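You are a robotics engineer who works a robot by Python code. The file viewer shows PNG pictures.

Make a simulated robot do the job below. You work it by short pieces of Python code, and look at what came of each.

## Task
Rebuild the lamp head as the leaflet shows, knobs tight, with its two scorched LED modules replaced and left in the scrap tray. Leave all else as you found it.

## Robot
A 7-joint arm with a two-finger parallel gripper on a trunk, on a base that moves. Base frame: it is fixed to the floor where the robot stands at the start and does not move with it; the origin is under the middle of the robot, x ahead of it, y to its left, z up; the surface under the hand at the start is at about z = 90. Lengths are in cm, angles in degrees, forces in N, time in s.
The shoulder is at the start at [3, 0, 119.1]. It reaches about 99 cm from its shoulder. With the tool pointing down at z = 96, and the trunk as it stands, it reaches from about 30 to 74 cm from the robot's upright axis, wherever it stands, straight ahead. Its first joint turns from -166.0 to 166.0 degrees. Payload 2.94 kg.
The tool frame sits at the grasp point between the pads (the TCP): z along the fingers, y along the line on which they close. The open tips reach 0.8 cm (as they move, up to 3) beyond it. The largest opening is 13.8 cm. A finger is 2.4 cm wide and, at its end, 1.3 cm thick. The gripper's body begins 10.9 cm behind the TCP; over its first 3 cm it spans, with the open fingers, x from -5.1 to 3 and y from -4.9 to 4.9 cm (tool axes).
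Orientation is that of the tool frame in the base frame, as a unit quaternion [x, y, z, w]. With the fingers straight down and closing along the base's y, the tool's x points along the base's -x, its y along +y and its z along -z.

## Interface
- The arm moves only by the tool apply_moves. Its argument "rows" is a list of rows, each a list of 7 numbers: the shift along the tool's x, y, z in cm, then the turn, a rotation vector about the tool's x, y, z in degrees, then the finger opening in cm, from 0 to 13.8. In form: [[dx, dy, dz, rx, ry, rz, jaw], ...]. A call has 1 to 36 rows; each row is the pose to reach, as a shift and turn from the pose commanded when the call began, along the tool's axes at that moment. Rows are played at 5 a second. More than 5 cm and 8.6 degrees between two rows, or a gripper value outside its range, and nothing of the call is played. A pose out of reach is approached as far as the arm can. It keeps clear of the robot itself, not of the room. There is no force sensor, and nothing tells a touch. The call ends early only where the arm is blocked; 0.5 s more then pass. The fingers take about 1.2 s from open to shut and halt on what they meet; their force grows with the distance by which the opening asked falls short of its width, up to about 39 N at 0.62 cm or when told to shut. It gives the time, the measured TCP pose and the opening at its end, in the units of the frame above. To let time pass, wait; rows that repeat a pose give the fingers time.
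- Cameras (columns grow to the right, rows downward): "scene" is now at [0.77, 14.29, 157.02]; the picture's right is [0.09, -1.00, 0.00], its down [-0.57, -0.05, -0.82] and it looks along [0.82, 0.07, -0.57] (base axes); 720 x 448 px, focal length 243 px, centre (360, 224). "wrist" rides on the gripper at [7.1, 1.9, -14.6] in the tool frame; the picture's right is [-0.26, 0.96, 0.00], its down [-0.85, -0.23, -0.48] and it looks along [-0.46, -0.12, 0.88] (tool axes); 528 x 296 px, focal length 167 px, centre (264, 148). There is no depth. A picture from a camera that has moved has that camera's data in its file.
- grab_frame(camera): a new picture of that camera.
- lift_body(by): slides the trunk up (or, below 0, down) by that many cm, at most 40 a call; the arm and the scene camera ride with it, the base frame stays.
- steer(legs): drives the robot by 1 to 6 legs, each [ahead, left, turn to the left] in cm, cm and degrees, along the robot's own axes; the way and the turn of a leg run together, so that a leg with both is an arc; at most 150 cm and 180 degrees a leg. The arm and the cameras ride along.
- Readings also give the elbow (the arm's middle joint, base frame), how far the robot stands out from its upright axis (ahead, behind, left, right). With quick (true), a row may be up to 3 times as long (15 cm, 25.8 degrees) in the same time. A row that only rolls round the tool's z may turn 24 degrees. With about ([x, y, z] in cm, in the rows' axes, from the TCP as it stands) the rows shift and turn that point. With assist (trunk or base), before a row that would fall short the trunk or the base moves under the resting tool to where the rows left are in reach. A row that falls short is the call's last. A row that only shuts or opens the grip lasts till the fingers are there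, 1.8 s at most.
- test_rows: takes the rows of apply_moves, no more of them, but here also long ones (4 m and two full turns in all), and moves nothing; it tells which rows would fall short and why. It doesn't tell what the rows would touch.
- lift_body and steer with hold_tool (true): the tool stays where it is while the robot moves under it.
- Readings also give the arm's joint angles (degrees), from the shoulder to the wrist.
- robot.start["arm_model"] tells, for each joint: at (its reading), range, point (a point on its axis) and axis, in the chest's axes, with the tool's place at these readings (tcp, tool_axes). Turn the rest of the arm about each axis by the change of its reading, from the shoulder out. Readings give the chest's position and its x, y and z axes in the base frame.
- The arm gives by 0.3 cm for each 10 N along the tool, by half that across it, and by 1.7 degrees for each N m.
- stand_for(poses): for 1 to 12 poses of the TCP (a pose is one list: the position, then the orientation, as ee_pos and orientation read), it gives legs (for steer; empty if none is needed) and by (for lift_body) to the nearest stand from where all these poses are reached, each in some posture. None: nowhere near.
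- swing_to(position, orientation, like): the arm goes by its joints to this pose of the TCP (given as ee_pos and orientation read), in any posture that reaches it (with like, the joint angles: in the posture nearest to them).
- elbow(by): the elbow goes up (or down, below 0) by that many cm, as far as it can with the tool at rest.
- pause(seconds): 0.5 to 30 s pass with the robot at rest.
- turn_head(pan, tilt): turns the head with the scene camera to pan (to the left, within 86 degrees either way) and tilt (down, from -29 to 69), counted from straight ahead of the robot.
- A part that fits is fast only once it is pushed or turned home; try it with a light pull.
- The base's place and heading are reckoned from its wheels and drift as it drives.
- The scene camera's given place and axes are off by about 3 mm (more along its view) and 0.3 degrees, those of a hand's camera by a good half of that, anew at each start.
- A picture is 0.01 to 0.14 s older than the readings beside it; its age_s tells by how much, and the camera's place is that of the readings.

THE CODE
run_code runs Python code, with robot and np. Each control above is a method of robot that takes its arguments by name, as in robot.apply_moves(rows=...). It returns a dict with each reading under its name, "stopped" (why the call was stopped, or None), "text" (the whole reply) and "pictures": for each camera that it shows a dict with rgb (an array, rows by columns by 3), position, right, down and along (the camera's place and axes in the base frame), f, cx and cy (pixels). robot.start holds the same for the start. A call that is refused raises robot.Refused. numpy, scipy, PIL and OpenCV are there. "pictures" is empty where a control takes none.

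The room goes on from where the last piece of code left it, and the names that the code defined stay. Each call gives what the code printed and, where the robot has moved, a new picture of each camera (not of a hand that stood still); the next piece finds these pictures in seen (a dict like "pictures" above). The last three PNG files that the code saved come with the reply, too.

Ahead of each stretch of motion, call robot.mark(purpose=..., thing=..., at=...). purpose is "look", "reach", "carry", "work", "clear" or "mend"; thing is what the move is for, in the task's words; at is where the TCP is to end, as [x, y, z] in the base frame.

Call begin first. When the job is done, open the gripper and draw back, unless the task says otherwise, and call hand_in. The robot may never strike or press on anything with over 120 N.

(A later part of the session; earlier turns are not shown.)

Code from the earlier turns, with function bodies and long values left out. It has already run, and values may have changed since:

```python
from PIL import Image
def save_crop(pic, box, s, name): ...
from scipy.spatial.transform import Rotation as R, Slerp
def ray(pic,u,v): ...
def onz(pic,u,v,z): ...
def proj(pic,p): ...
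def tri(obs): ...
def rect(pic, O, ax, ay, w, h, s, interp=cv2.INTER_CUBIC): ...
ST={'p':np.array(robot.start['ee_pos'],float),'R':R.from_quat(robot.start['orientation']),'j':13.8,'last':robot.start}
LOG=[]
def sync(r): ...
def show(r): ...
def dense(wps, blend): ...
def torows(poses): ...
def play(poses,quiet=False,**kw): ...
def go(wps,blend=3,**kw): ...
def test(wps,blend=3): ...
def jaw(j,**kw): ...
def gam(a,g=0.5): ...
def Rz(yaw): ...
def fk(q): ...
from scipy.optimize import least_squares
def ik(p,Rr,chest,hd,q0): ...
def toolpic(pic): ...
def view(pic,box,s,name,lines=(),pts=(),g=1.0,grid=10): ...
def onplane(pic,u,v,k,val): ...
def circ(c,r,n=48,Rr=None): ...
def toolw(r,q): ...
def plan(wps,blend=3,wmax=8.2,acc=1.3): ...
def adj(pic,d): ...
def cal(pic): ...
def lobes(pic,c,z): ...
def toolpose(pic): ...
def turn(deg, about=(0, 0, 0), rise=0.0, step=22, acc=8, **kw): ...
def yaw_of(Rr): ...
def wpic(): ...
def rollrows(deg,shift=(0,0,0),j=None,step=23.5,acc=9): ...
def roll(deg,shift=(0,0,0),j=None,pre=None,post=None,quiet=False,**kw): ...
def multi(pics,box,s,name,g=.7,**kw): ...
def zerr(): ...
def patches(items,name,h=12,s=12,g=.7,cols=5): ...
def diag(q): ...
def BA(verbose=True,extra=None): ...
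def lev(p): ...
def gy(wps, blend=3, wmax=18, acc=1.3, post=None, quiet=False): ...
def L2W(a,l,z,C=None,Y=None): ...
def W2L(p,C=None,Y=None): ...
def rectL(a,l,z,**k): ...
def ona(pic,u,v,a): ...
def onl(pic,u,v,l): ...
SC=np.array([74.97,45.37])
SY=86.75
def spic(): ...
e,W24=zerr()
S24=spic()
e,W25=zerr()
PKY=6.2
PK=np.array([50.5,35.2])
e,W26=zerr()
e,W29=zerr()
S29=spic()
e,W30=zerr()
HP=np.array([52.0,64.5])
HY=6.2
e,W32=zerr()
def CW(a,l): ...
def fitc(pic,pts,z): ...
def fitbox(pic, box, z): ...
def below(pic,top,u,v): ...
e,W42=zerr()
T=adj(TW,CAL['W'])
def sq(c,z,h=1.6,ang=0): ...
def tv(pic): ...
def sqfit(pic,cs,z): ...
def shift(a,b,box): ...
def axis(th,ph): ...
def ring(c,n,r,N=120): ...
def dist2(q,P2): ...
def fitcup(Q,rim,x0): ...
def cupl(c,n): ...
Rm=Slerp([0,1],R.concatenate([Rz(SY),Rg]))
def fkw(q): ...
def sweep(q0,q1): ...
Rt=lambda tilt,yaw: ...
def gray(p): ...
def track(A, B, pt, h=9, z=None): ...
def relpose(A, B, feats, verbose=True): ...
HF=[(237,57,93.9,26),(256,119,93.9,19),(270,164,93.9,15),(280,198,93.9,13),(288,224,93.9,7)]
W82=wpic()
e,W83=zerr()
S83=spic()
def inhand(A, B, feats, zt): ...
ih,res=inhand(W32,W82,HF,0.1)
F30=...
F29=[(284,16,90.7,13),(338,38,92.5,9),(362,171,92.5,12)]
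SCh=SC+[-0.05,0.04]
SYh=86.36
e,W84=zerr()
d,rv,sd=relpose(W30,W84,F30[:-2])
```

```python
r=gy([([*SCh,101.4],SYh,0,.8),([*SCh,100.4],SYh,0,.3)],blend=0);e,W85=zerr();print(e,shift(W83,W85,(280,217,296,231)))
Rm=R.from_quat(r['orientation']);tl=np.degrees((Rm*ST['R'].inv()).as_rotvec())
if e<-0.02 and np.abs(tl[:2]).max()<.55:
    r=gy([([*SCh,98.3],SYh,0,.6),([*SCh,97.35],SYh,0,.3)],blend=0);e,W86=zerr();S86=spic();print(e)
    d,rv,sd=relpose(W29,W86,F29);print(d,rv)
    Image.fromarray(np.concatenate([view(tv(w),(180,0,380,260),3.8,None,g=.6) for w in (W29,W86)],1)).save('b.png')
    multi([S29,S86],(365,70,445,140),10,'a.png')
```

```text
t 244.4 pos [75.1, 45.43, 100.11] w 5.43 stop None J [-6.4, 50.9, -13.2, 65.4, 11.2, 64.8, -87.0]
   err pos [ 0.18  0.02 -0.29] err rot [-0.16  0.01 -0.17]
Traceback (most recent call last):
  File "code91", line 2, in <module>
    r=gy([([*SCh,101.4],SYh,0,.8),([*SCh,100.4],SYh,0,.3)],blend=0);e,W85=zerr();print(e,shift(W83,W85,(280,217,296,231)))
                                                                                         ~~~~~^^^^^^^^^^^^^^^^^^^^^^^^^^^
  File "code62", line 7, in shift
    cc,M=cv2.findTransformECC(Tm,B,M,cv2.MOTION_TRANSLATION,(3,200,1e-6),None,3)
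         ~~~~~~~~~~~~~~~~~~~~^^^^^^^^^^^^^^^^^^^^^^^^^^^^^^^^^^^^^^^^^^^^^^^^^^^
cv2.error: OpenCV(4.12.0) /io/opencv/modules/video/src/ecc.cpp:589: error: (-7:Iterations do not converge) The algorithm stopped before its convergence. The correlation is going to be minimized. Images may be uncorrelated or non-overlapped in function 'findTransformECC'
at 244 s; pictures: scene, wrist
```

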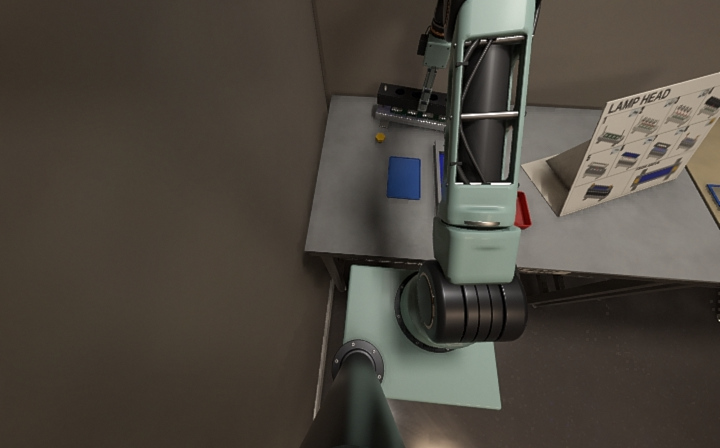

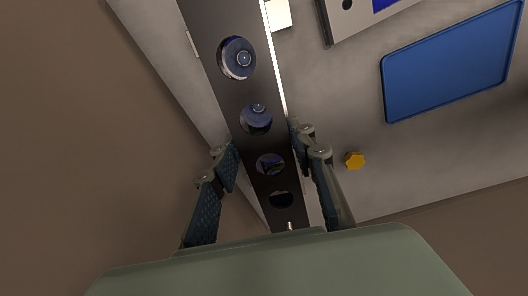

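```python
r=gy([([*SCh,98.3],SYh,0,.6),([*SCh,97.3],SYh,0,.3)],blend=0);e,W86=zerr();S86=spic();print(e)
d,rv,sd=relpose(W29,W86,F29);print(d,rv)
Image.fromarray(np.concatenate([view(tv(w),(180,0,380,260),3.8,None,g=.6) for w in (W29,W86)],1)).save('b.png')
multi([S29,S86],(365,70,445,140),10,'a.png')
```

```text
t 245.9 pos [75.2, 45.34, 97.38] w 5.43 stop None J [-5.9, 53.0, -12.5, 66.3, 11.4, 61.8, -87.3]
   err pos [ 0.28 -0.07  0.08] err rot [ 0.16 -0.17 -0.17]
0.09704707285000325
cc [0.98, 0.99, 0.99] res px [ 0.  -0.1 -0.1  0.1  0.  -0. ]
[ 0.01  0.04 -0.01] [ 0.05 -0.17 -0.47]
at 246 s; pictures: scene, wrist, b.png, a.png
```

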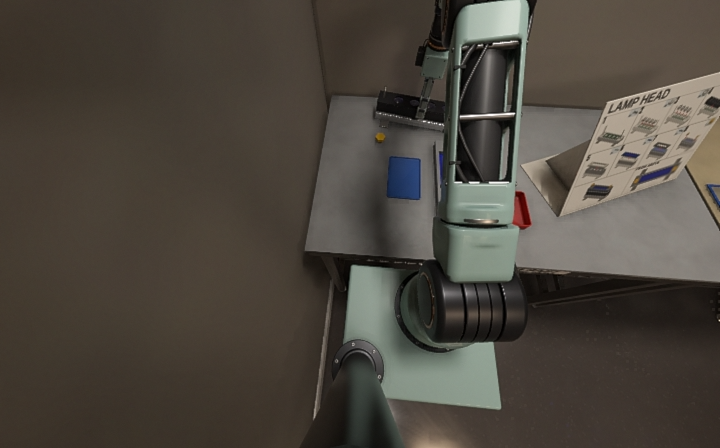

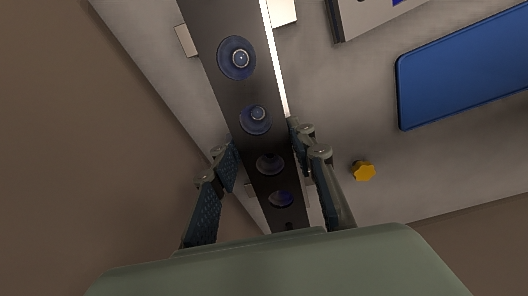

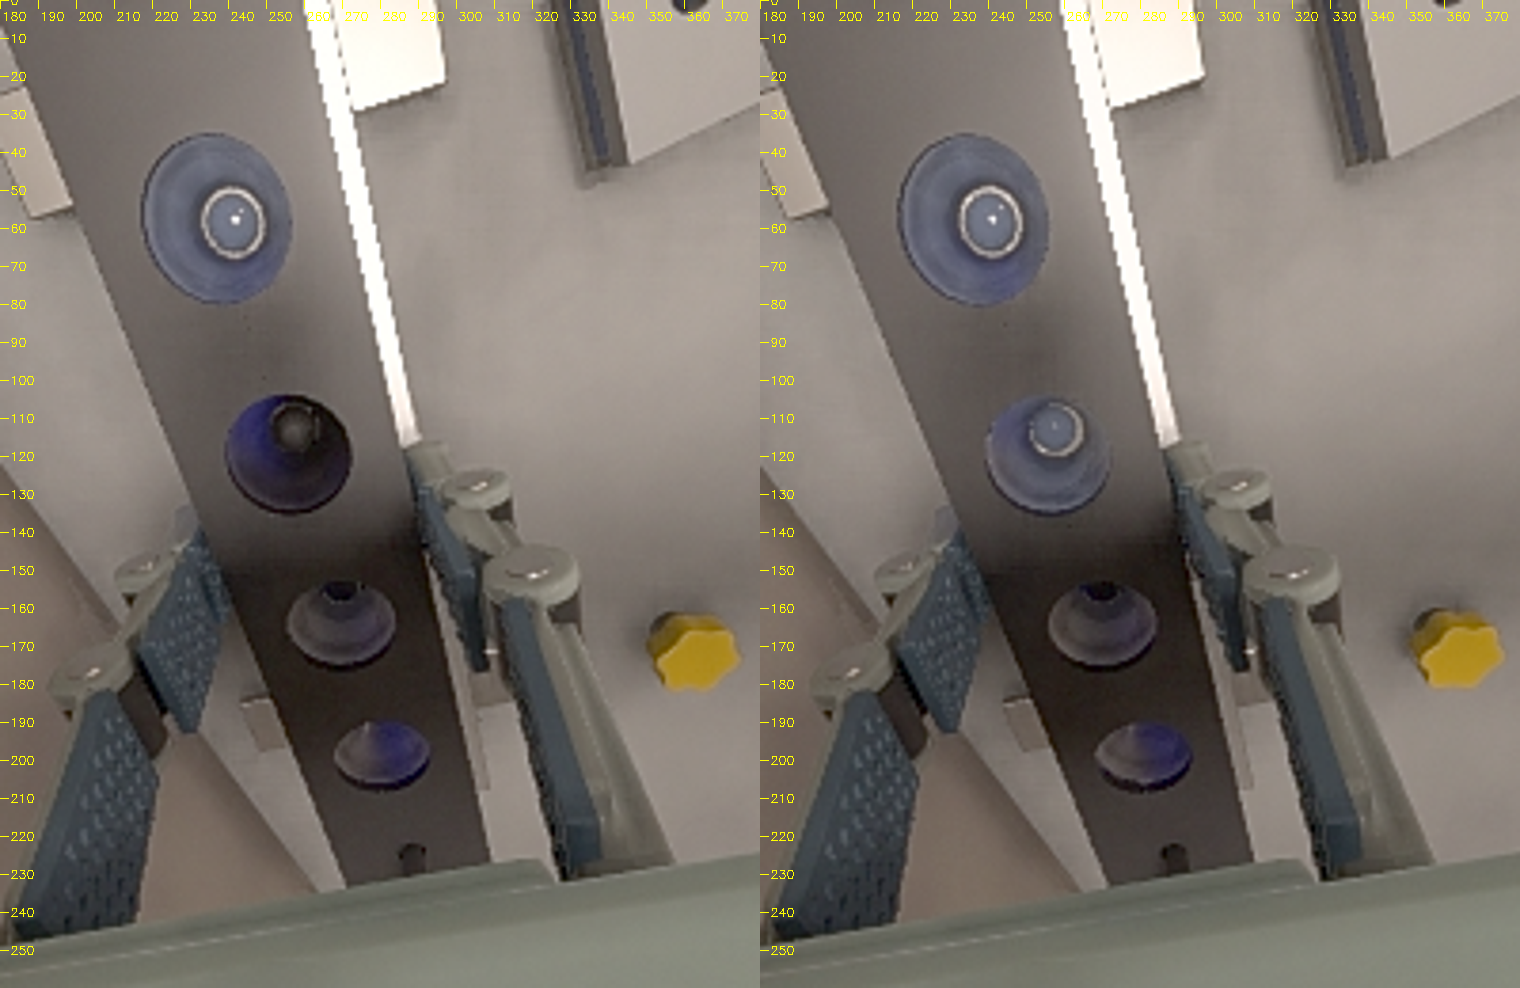

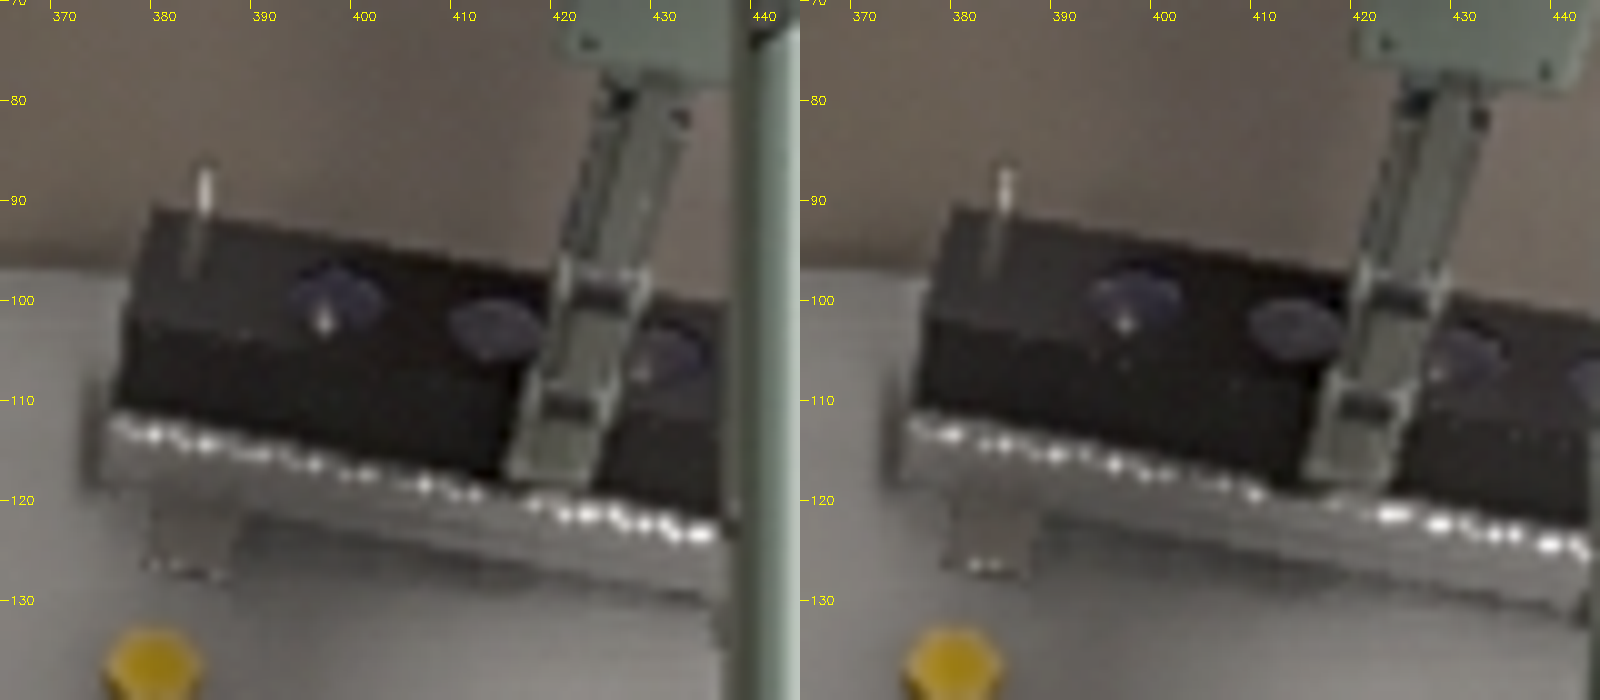

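```python
robot.mark(purpose='clear',thing='black holder',at=[*SCh,105])
jaw(7.2,quiet=True);W87=wpic()
robot.mark(purpose='reach',thing='gasket, pane and bezel',at=[*PK,93.35])
r=gy([([*SCh,106.3],SYh,7.2,1.8),([57,37.8,105],25,7.6,3.5),([*PK,101],PKY,7.6,2.2),([*PK,93.35],PKY,7.6,1.2)],blend=[1.5,4,1.8]);e,W88=zerr();print(e)
PF=[(203,33,0,9),(251,16,0,9),(271,211,0,8),(297,207,0,8),(288,225,0,6)]
print(inhand(W26,W88,PF,-0.1))
Image.fromarray(np.concatenate([view(tv(w),(180,0,340,260),4.5,None,g=.7) for w in (W26,W88)],1)).save('b.png')
Image.fromarray(np.concatenate([view(cal(w),b,10,None,g=.5) for w,b in ((W83,(295,0,355,55)),(W42,(200,10,260,65)))],1)).save('a.png')
```

```text
t 252.2 pos [50.65, 35.14, 93.19] w 7.62 stop None J [-11.0, 29.5, -27.3, 125.6, 26.8, 30.5, -37.1]
   err pos [ 0.15 -0.06 -0.16] err rot [ 0.24 -0.1   0.22]
-0.1838475748999997
(array([-0.03,  0.05, -0.03,  0.15]), array([ 0.1, -0. , -0.1,  0. ,  0. , -0.1, -0. , -0. ,  0. ,  0.1]))
at 252 s; pictures: scene, wrist, b.png, a.png
```

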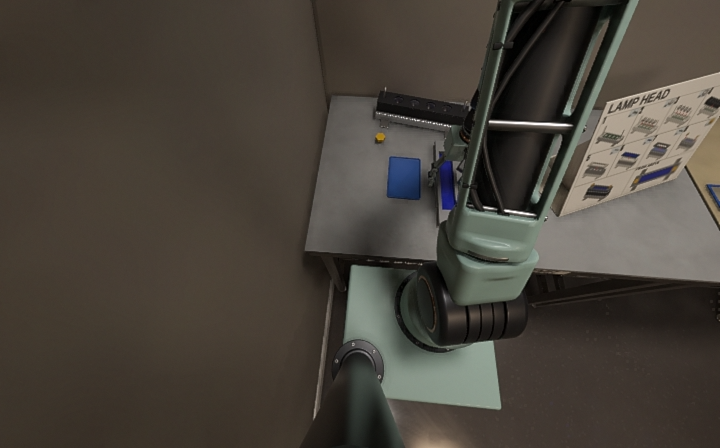

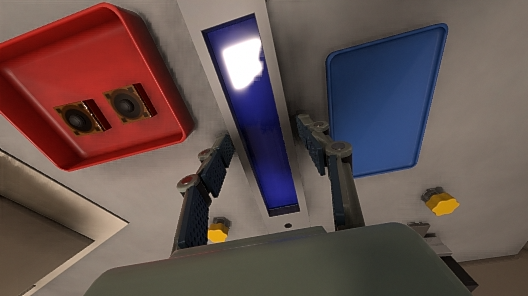

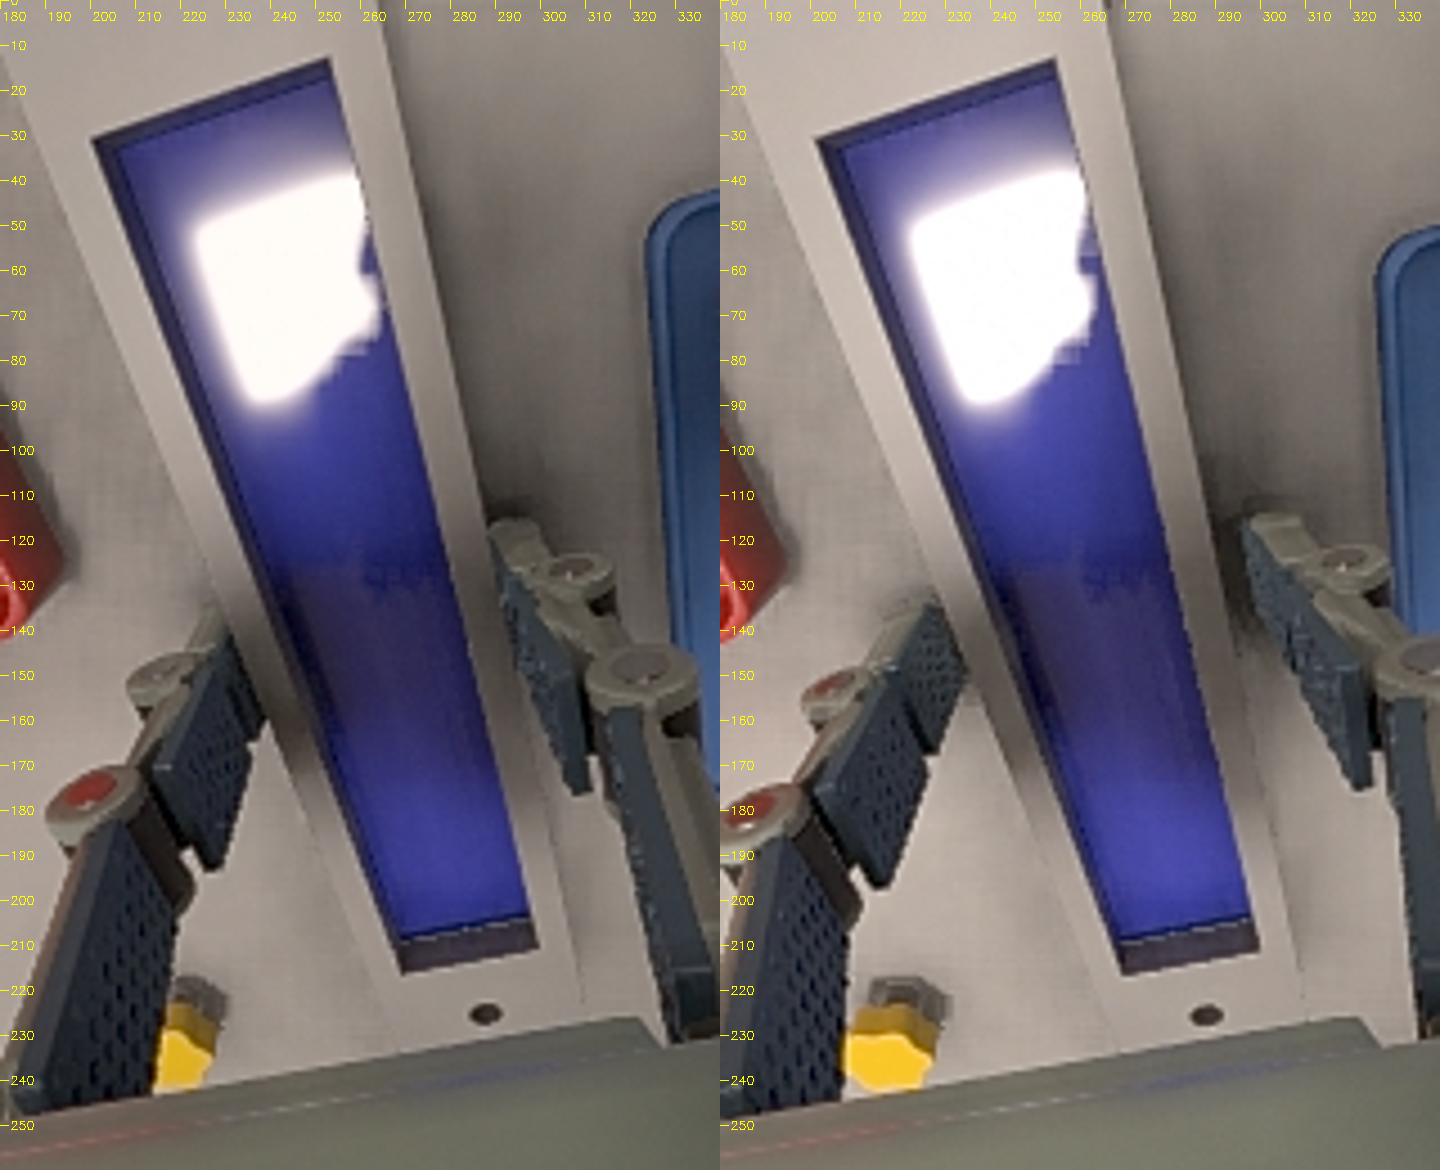

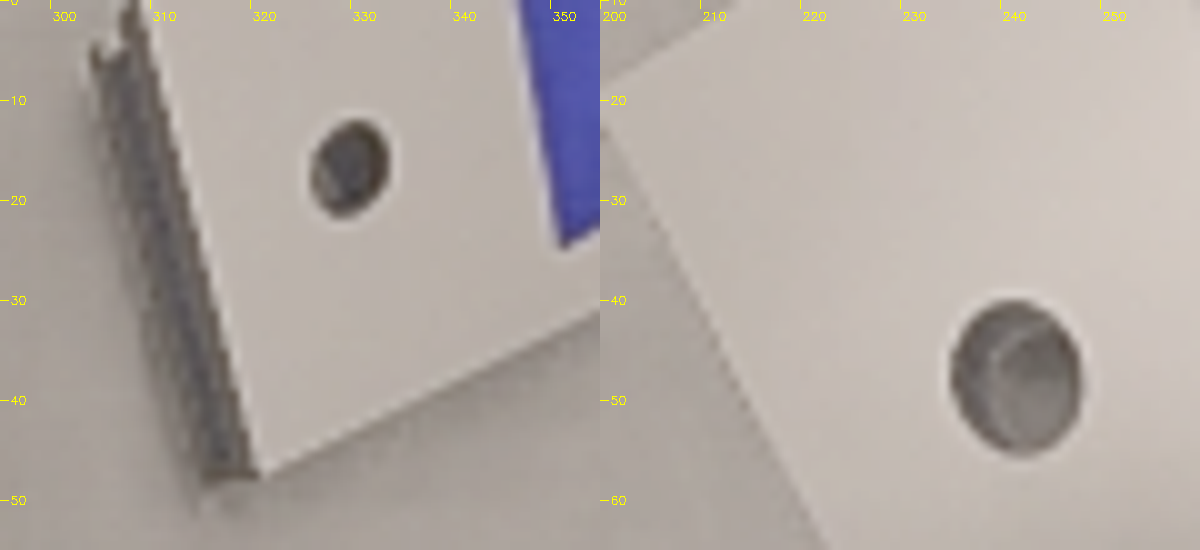

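```python
robot.mark(purpose='reach',thing='gasket, pane and bezel',at=[50.5,35.2,93.35])
r=jaw(0)
W89=wpic()
try: print(inhand(W26,W89,PF,-0.1))
except Exception as e: print(e)
try: print(inhand(W24,W89,PF,-0.1))
except Exception as e: print(e)
multi([W24,W25,W89],(130,0,400,296),2,'a.png',g=.8)
```

```text
t 253.3 pos [50.67, 35.18, 93.2] w 5.79 stop None J [-11.0, 29.4, -27.3, 125.6, 26.9, 30.5, -37.1]
   err pos [ 0.17 -0.02 -0.15] err rot [ 0.24 -0.1   0.22]
(array([-0.02, -0.  , -0.02,  0.14]), array([ 0.1, -0. , -0.1,  0. ,  0.1, -0.1, -0.1,  0. ,  0. ,  0.1]))
OpenCV(4.12.0) /io/opencv/modules/video/src/ecc.cpp:589: error: (-7:Iterations do not converge) The algorithm stopped before its convergence. The correlation is going to be minimized. Images may be uncorrelated or non-overlapped in function 'findTransformECC'
at 253 s; pictures: scene, wrist, a.png
```

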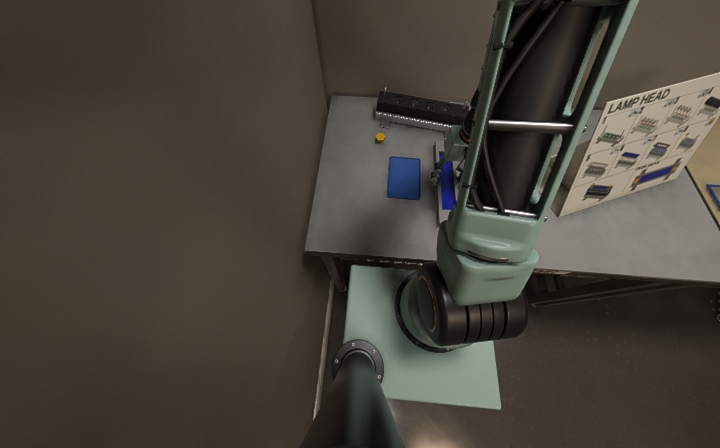

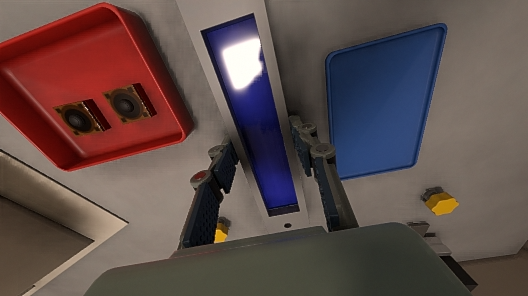

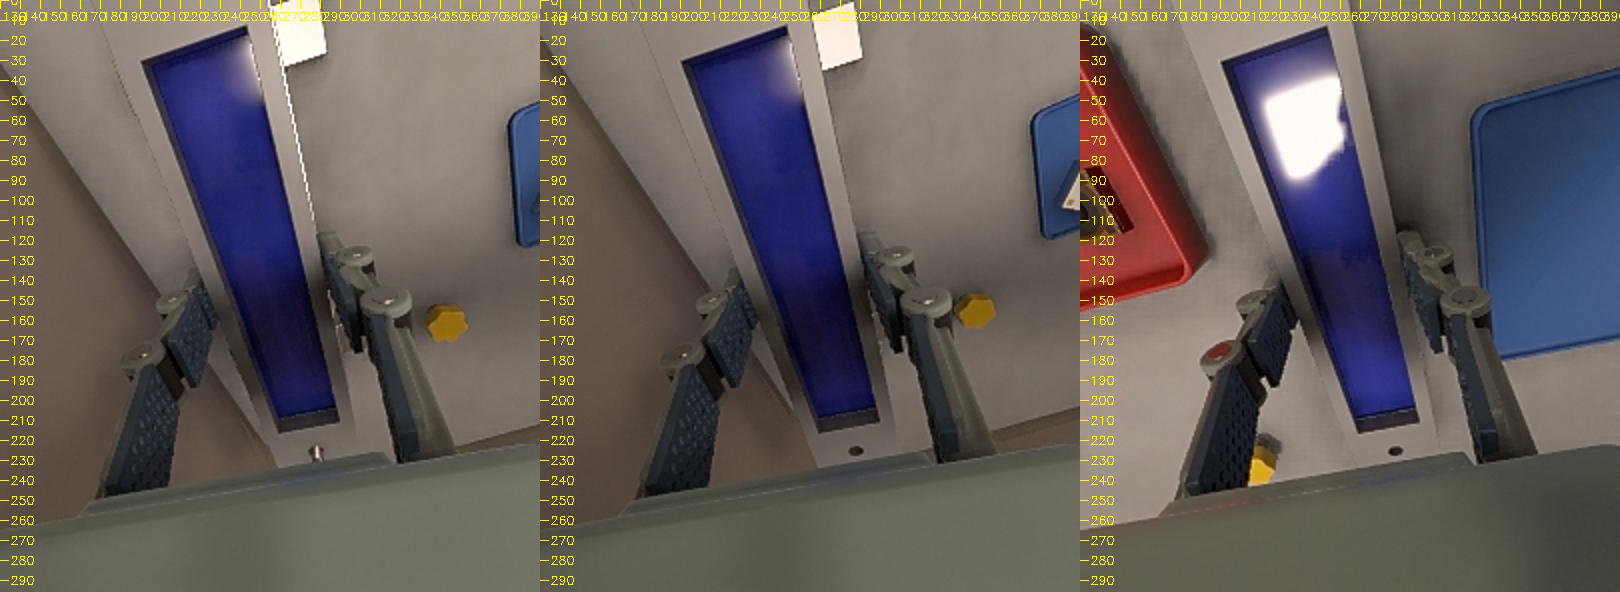

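```python
robot.mark(purpose='carry',thing='gasket, pane and bezel',at=[SC[0],SC[1],100.3])
r=gy([((PK[0],PK[1],99.5),PKY,0,1.6)],wmax=6.5,acc=.8)
W90=wpic();S90=spic()
try: print(inhand(W89,W90,PF,-0.1))
except Exception as e: print(e)
view(cal(S90),(410,120,490,240),8,'a.png',g=.7)
view(cal(W90),(130,0,400,296),3,'b.png',g=.7)
```

```text
t 255.0 pos [50.61, 35.14, 99.34] w 5.79 stop None J [-18.4, 21.8, -35.5, 124.2, 20.1, 39.6, -31.3]
   err pos [ 0.11 -0.06 -0.16] err rot [ 0.24 -0.1   0.22]
(array([ 0.  , -0.  ,  0.01,  0.01]), array([ 0. , -0. , -0. ,  0. ,  0. ,  0. , -0. , -0.1, -0. ,  0.1]))
at 255 s; pictures: scene, wrist, a.png, b.png
```

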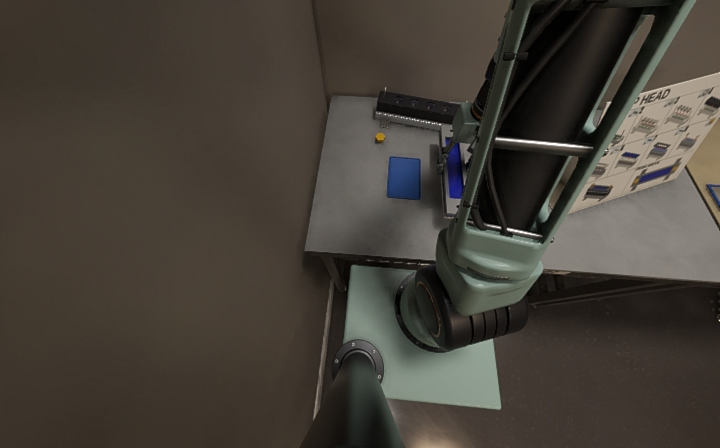

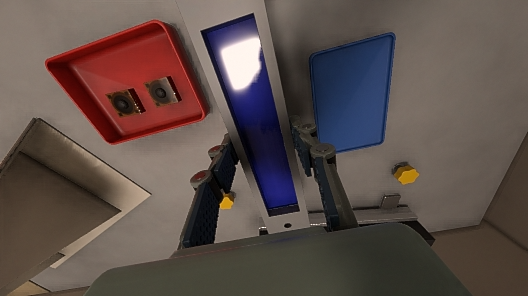

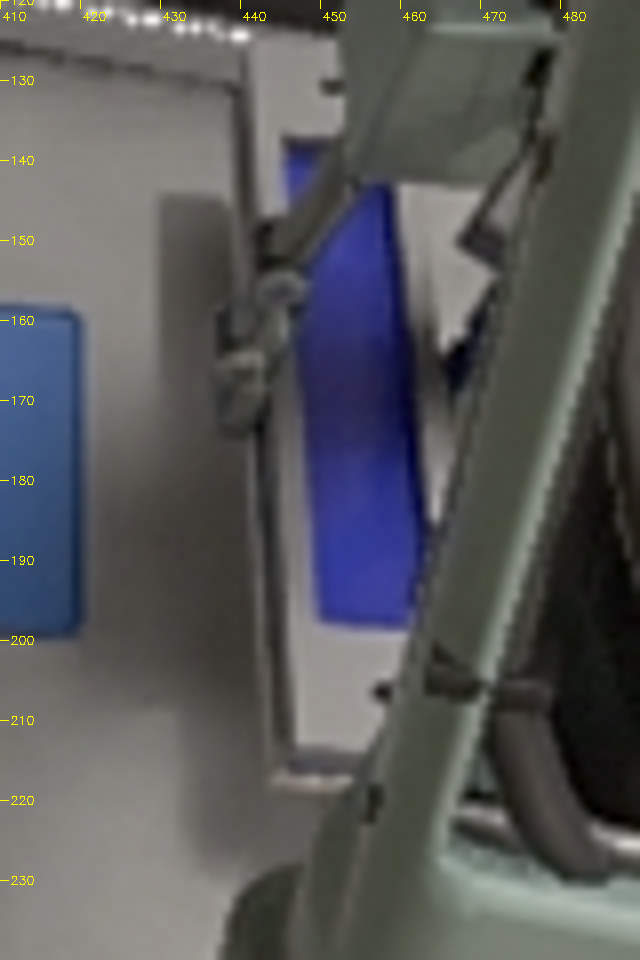

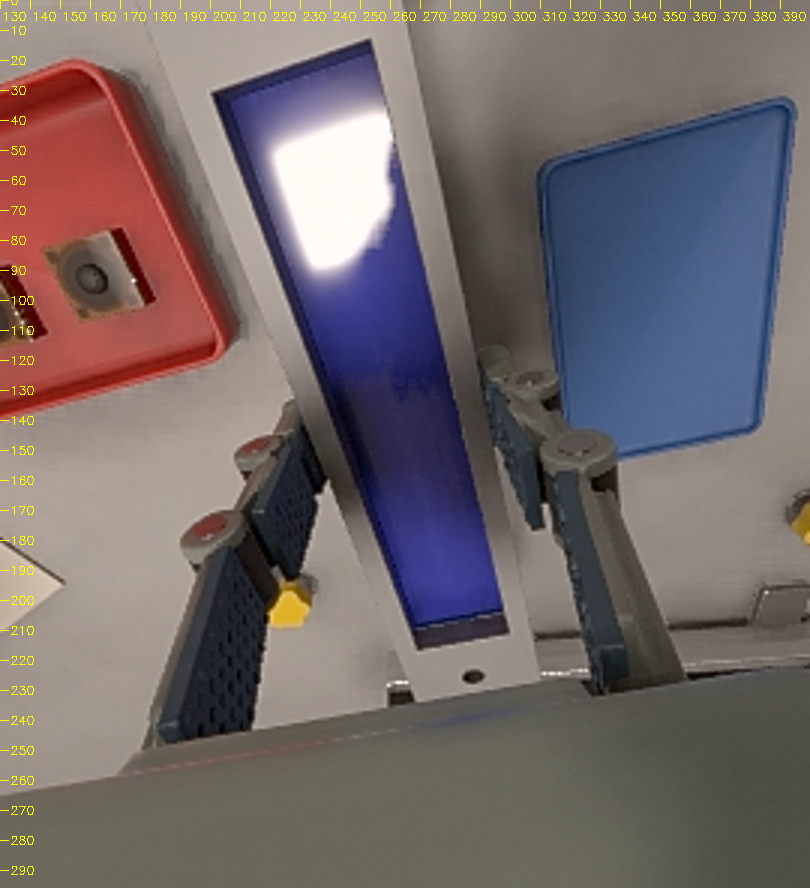

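```python
wps=[((51.5,35.6,103.0),PKY+3,0,2.0),((57,37.8,106.5),25,0,2.4),((SC[0],SC[1],107),SY,0,2.4),((SC[0],SC[1],105.1),SY,0,0.8)]
r=gy(wps,blend=2.0,wmax=6.5,acc=.8)
W91=wpic();S91=spic()
try: print(inhand(W89,W91,PF,-0.1))
except Exception as e: print(e)
print(toolpose(W24)[0],toolpose(W25)[0],toolpose(W91)[0])
for w in (W24,W25,W91): print(np.degrees((toolpose(w)[1]*Rz(SY).inv()).as_rotvec()))
multi([W24,W25,W91],(130,0,400,296),2,'a.png',g=.8)
view(cal(S91),(360,60,520,150),8,'b.png',g=.7)
```

```text
t 259.6 pos [75.12, 45.32, 104.96] w 5.79 stop None J [-6.8, 48.4, -14.6, 62.3, 11.5, 70.5, -87.5]
   err pos [ 0.15 -0.05 -0.14] err rot [ 0.08 -0.08 -0.07]
(array([ 0.03, -0.01,  0.04, -0.24]), array([-0.8,  0. ,  0.8,  0.1,  0.1,  0. , -0. , -0. , -0. , -0.3]))
[ 75.2   45.36 100.34] [ 75.18  45.31 102.16] [ 75.16  45.21 104.9 ]
[-0.27  0.03  0.22]
[-0.18  0.04  0.25]
[-0.02 -0.16 -0.1 ]
at 260 s; pictures: scene, wrist, a.png, b.png
```

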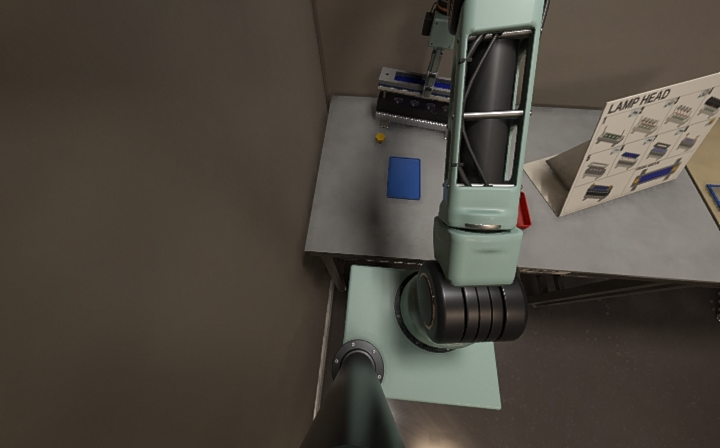

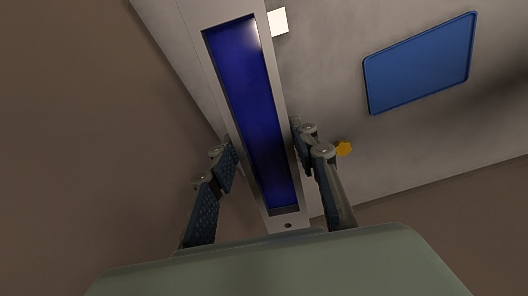

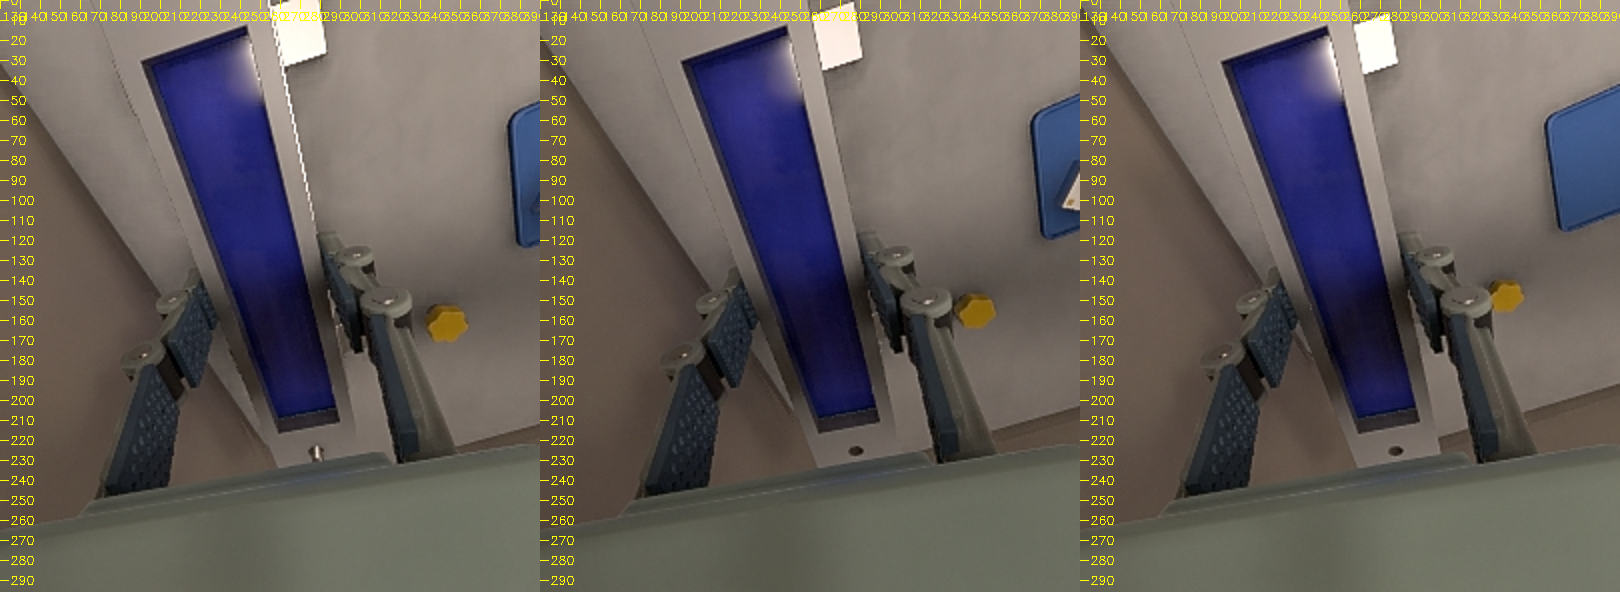

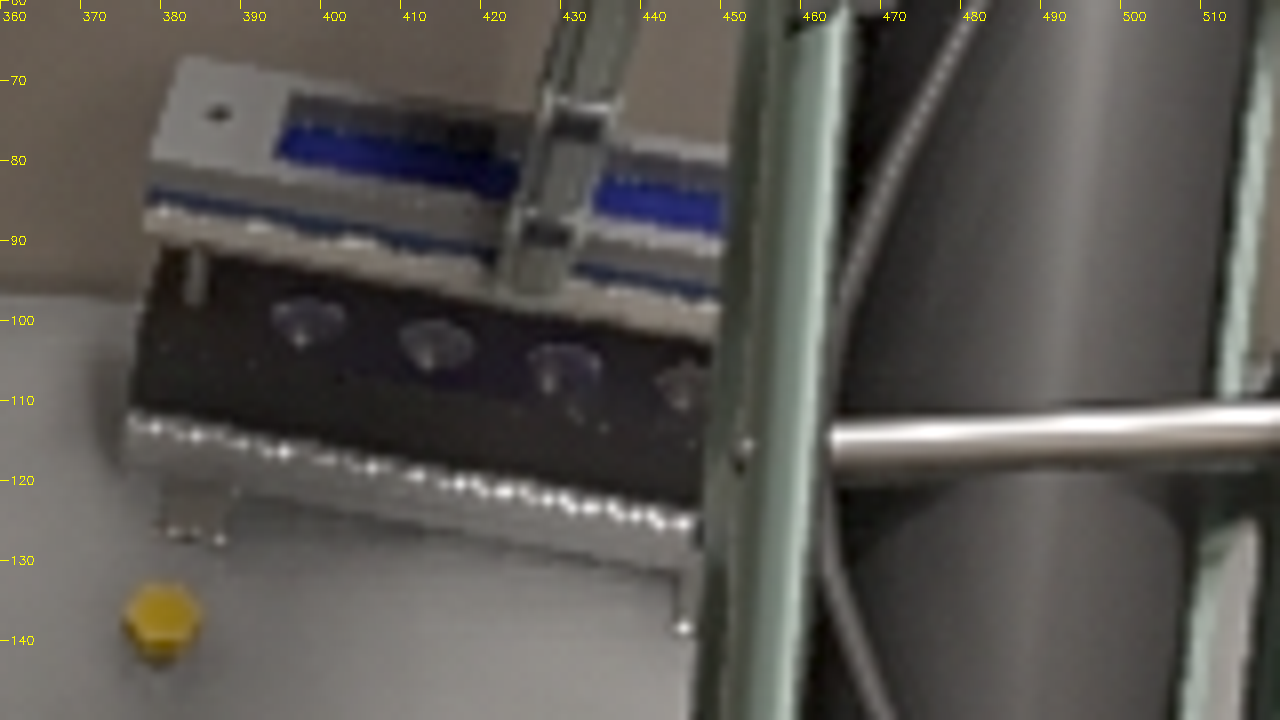

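```python
for nm,w in (('W24',W24),('W25',W25)):
    print(nm,'inhand')
    for F in ([(203,33,0,7),(271,211,0,8),(297,207,0,8),(288,225,0,6)],[(203,33,0,7),(268,212,0,6),(298,210,0,5)]):
        try: print(inhand(w,W91,F,-0.1))
        except Exception as e: print('x')
multi([W24,W25,W91],(255,0,315,50),8,'a.png',g=1.2)
multi([W24,W25,W91],(310,120,380,190),7,'b.png',g=.8)
multi([W24,W25,W91],(0,0,528,296),1.2,'c.png',g=.6,grid=50)
```

```text
W24 inhand
x
(array([-0.01, -0.01,  0.  ,  0.06]), array([ 0. , -0. ,  0. ,  0.1, -0. , -0.1]))
W25 inhand
(array([-0.02, -0.01,  0.01,  0.05]), array([-0. ,  0. ,  0. , -0.1,  0. , -0.1, -0.1,  0.1]))
(array([-0.02, -0.01,  0.  ,  0.08]), array([ 0., -0.,  0.,  0., -0., -0.]))
at 260 s; pictures: a.png, b.png, c.png
```

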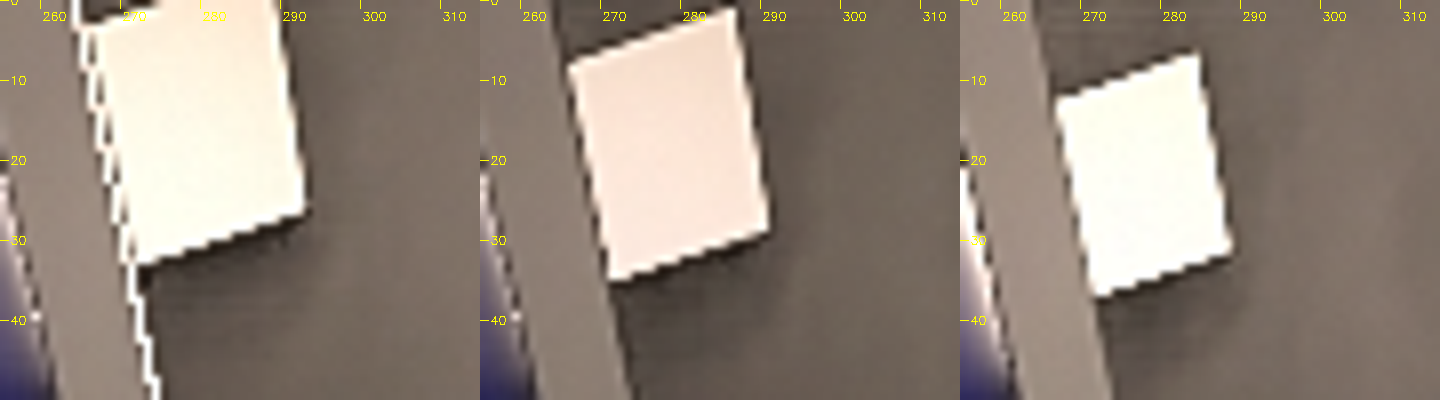

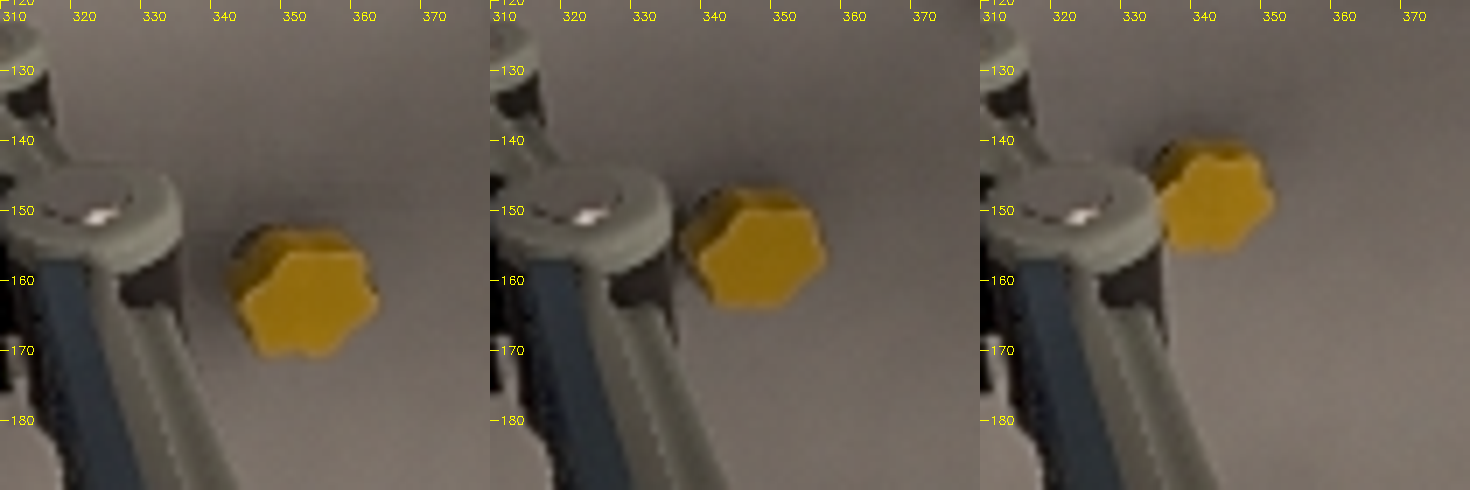

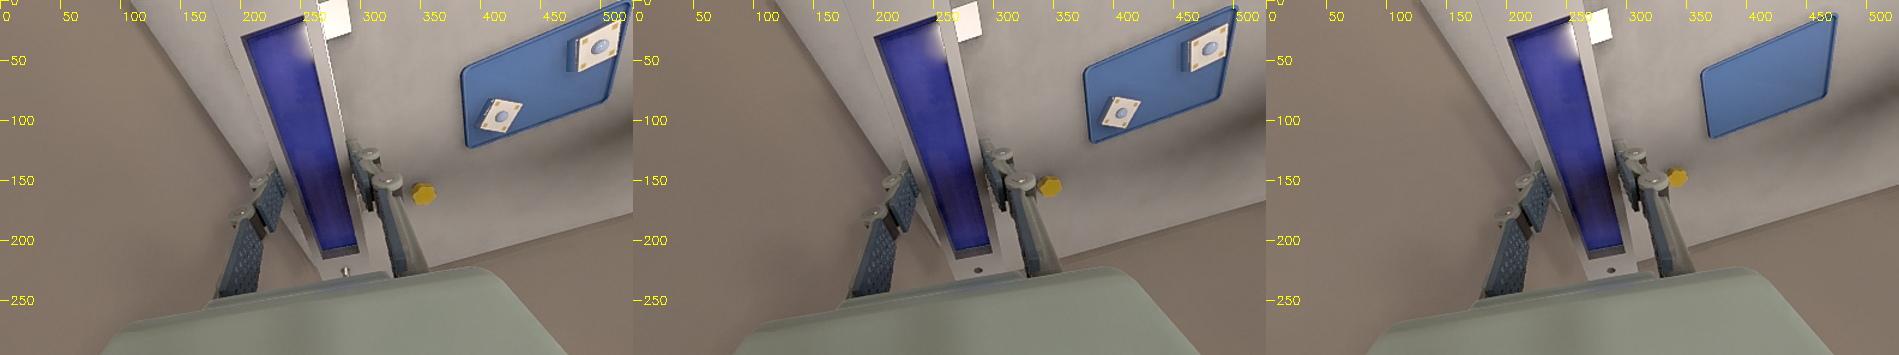

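```python
for A,F in ((W24,[(291,25,90.8,6),(354,163,92.55,12)]),(W25,[(289,27,90.8,6),(284,7,90.8,5),(349,156,92.55,9)])):
    d,rot,sd=relpose(A,W91,F);print(np.round(d,2),np.round(rot,2),np.round(sd,2))
d,rot,sd=relpose(W24,W25,[(291,25,90.8,6),(354,163,92.55,12),(392,62,90.6,8),(394,118,90.6,8)]);print(np.round(d,2),np.round(rot,2),np.round(sd,2))
print(W91.keys())
for l in LOG[-1:]: print(l['text'])
```

```text
cc [0.98, 0.74] res px [-0.  0.]
[ 0.04 -0.09  4.55] [ 0.25 -0.2  -0.3 ] [0.1  0.08 0.3  0.2  0.2  0.48]
cc [0.98, 0.96, 0.94] res px [ 0.  0.  0. -0. -0. -0.]
[ 0.06 -0.1   2.66] [ 0.15 -0.21 -0.44] [0.05 0.06 0.07 0.19 0.2  0.1 ]
cc [0.99, 0.97, 0.98, 0.97] res px [-0.   0.  -0.1 -0.   0.1 -0.   0.   0. ]
[ 0.04 -0.    1.91] [0.04 0.1  0.01] [0.04 0.05 0.07 0.19 0.2  0.09]
dict_keys(['position', 'right', 'down', 'along', 'f', 'cx', 'cy', 'age_s', 'rgb'])
clock: 259.6
ee_pos: [75.12, 45.32, 104.96]
orientation: [-0.686, 0.727, 0.0, 0.001]
width: 5.79
joint angles: [-6.8, 48.4, -14.6, 62.3, 11.5, 70.5, -87.5]
elbow: [40.94, 45.15, 140.79]
joints allow a turn about the tool's z of: [280.0, -100.0]
trunk travel left (down, up): [-41.1, 4.2]
robot x, y, heading: [9.58, 38.96, 6.1]
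stands out: [71.2, 28.3, 28.3, 28.3]
chest position: [9.43, 39.37, 119.03]
chest axes: [[0.9944, 0.1054, -0.0006], [-0.1054, 0.9944, 0.0], [0.0006, 0.0001, 1.0]]
head pan, tilt: [4.9, 66.1]
at 260 s; pictures: none, as the robot has not moved
```

```python
SCp=SC+np.array([-0.06,0.08]);SYp=SY+0.33
robot.mark(purpose='carry',thing='gasket, pane and bezel',at=[SCp[0],SCp[1],100.3])
r=gy([((SCp[0],SCp[1],104.75),SYp,0,0.25),((SCp[0],SCp[1],103.7),SYp,0,0.25)],blend=0.1,wmax=6.5,acc=.8)
e,W92=zerr();print('zerr',e)
print(inhand(W25,W92,[(203,33,0,7),(271,211,0,8),(297,207,0,8),(288,225,0,6)],-0.1))
d,rot,sd=relpose(W25,W92,[(289,27,90.8,6),(284,7,90.8,5),(349,156,92.55,9)]);print(np.round(d,2),np.round(rot,2),np.round(sd,2))
S92=spic()
view(cal(S92),(360,60,520,150),8,'b.png',g=.7)
```

```text
t 261.1 pos [75.15, 45.42, 103.4] w 5.79 stop None J [-6.8, 49.1, -14.3, 63.3, 11.5, 68.7, -87.9]
   err pos [ 0.24 -0.03 -0.3 ] err rot [0. 0. 0.]
zerr -0.316933837149989
(array([-0.01, -0.01,  0.01,  0.05]), array([-0. ,  0. ,  0.1, -0.1,  0. , -0.1, -0.1,  0.1]))
cc [0.98, 0.94, 0.97] res px [ 0.1 -0.  -0.1  0.  -0.   0. ]
[0.04 0.04 1.2 ] [ 0.12 -0.12  0.08] [0.05 0.06 0.07 0.19 0.2  0.1 ]
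at 261 s; pictures: scene, wrist, b.png
```

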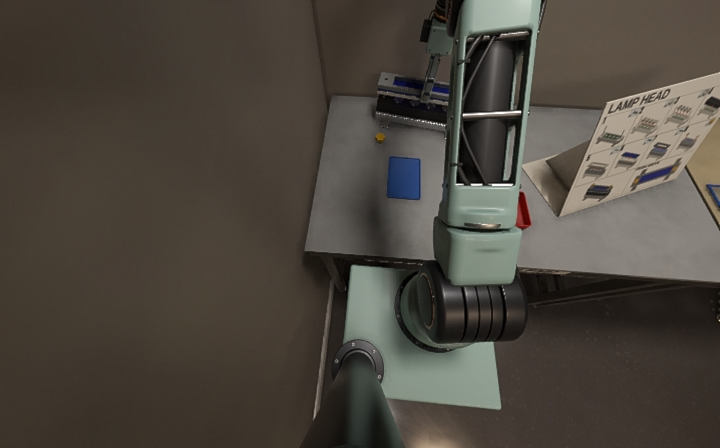

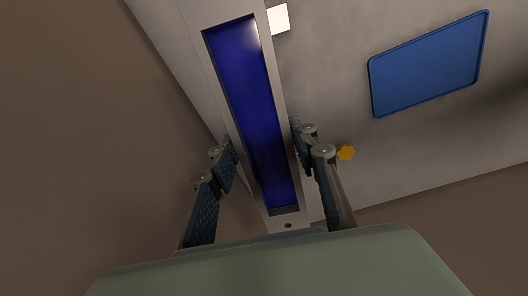

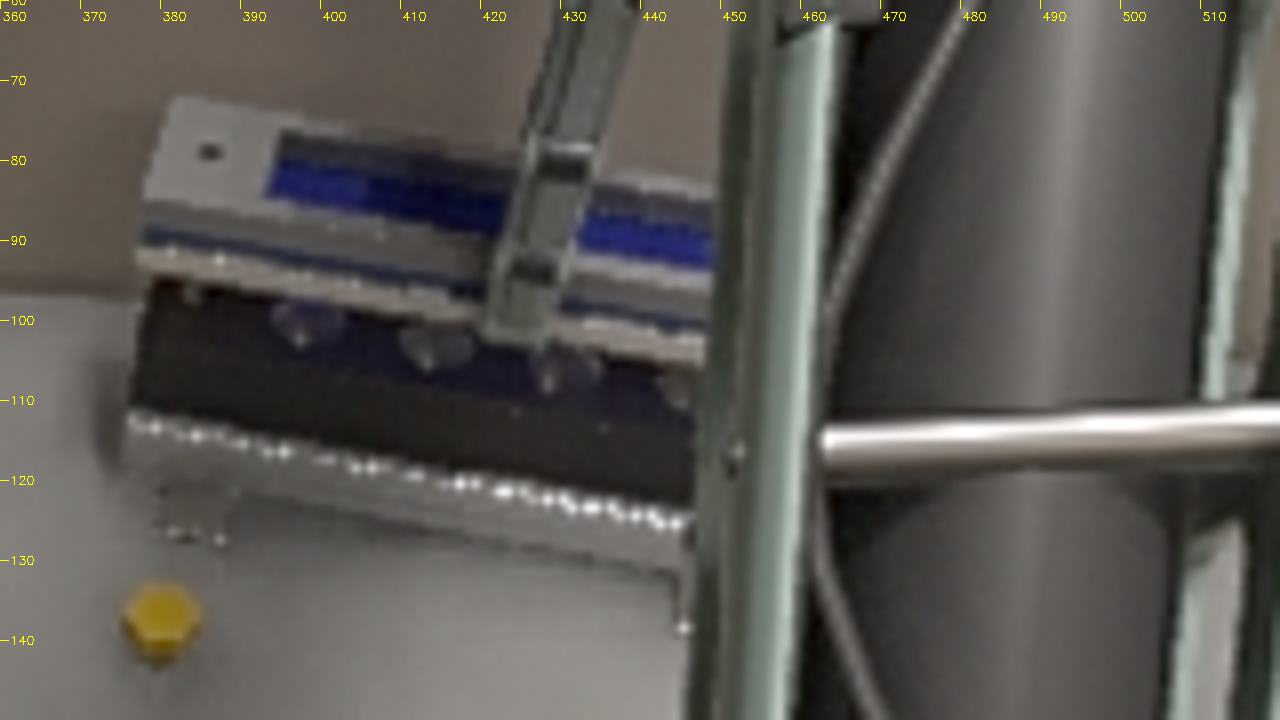

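```python
r=gy([((SCp[0],SCp[1],102.6),SYp,0,0.35)],wmax=6.5,acc=.8)
e,W93=zerr();print('zerr',e)
ih=inhand(W25,W93,[(203,33,0,7),(271,211,0,8),(297,207,0,8),(288,225,0,6)],-0.1);print(ih)
if e<0.0 and np.abs(ih[1]).max()<.5:
    r=gy([((SCp[0],SCp[1],100.25),SYp,0,0.45)],wmax=6.5,acc=.8)
    e,W94=zerr();print('zerr',e)
    d,rot,sd=relpose(W24,W94,[(291,25,90.8,6),(354,163,92.55,12)]);print(np.round(d,2),np.round(rot,2),np.round(sd,2))
    print(inhand(W24,W94,[(203,33,0,7),(268,212,0,6),(298,210,0,5)],-0.1))
    S94=spic()
    multi([W24,W94],(230,170,340,250),7,'a.png',g=.8)
    multi([S24,S94],(365,70,460,145),8,'b.png',g=.7)
```

```text
t 262.2 pos [75.08, 45.31, 102.49] w 5.79 stop None J [-6.7, 49.7, -14.1, 64.1, 11.5, 67.5, -88.0]
   err pos [ 0.17 -0.14 -0.11] err rot [-0.08 -0.08  0.  ]
zerr -0.17466217755000457
(array([-0.01, -0.01,  0.01,  0.06]), array([-0. ,  0. ,  0.1, -0.1,  0. , -0.1, -0.1,  0.1]))
t 263.6 pos [75.08, 45.44, 100.21] w 5.79 stop None J [-6.5, 50.9, -13.6, 65.3, 11.7, 64.8, -88.1]
   err pos [ 0.17 -0.01 -0.04] err rot [-0.   -0.16  0.  ]
zerr 0.05624570095000081
cc [0.99, 0.98] res px [ 0. -0. -0. -0.]
[-0.03  0.03 -0.05] [ 0.38 -0.21  0.04] [0.04 0.05 0.07 0.2  0.2  0.1 ]
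(array([-0.01, -0.01, -0.  ,  0.05]), array([ 0., -0.,  0.,  0., -0., -0.]))
at 264 s; pictures: scene, wrist, a.png, b.png
```

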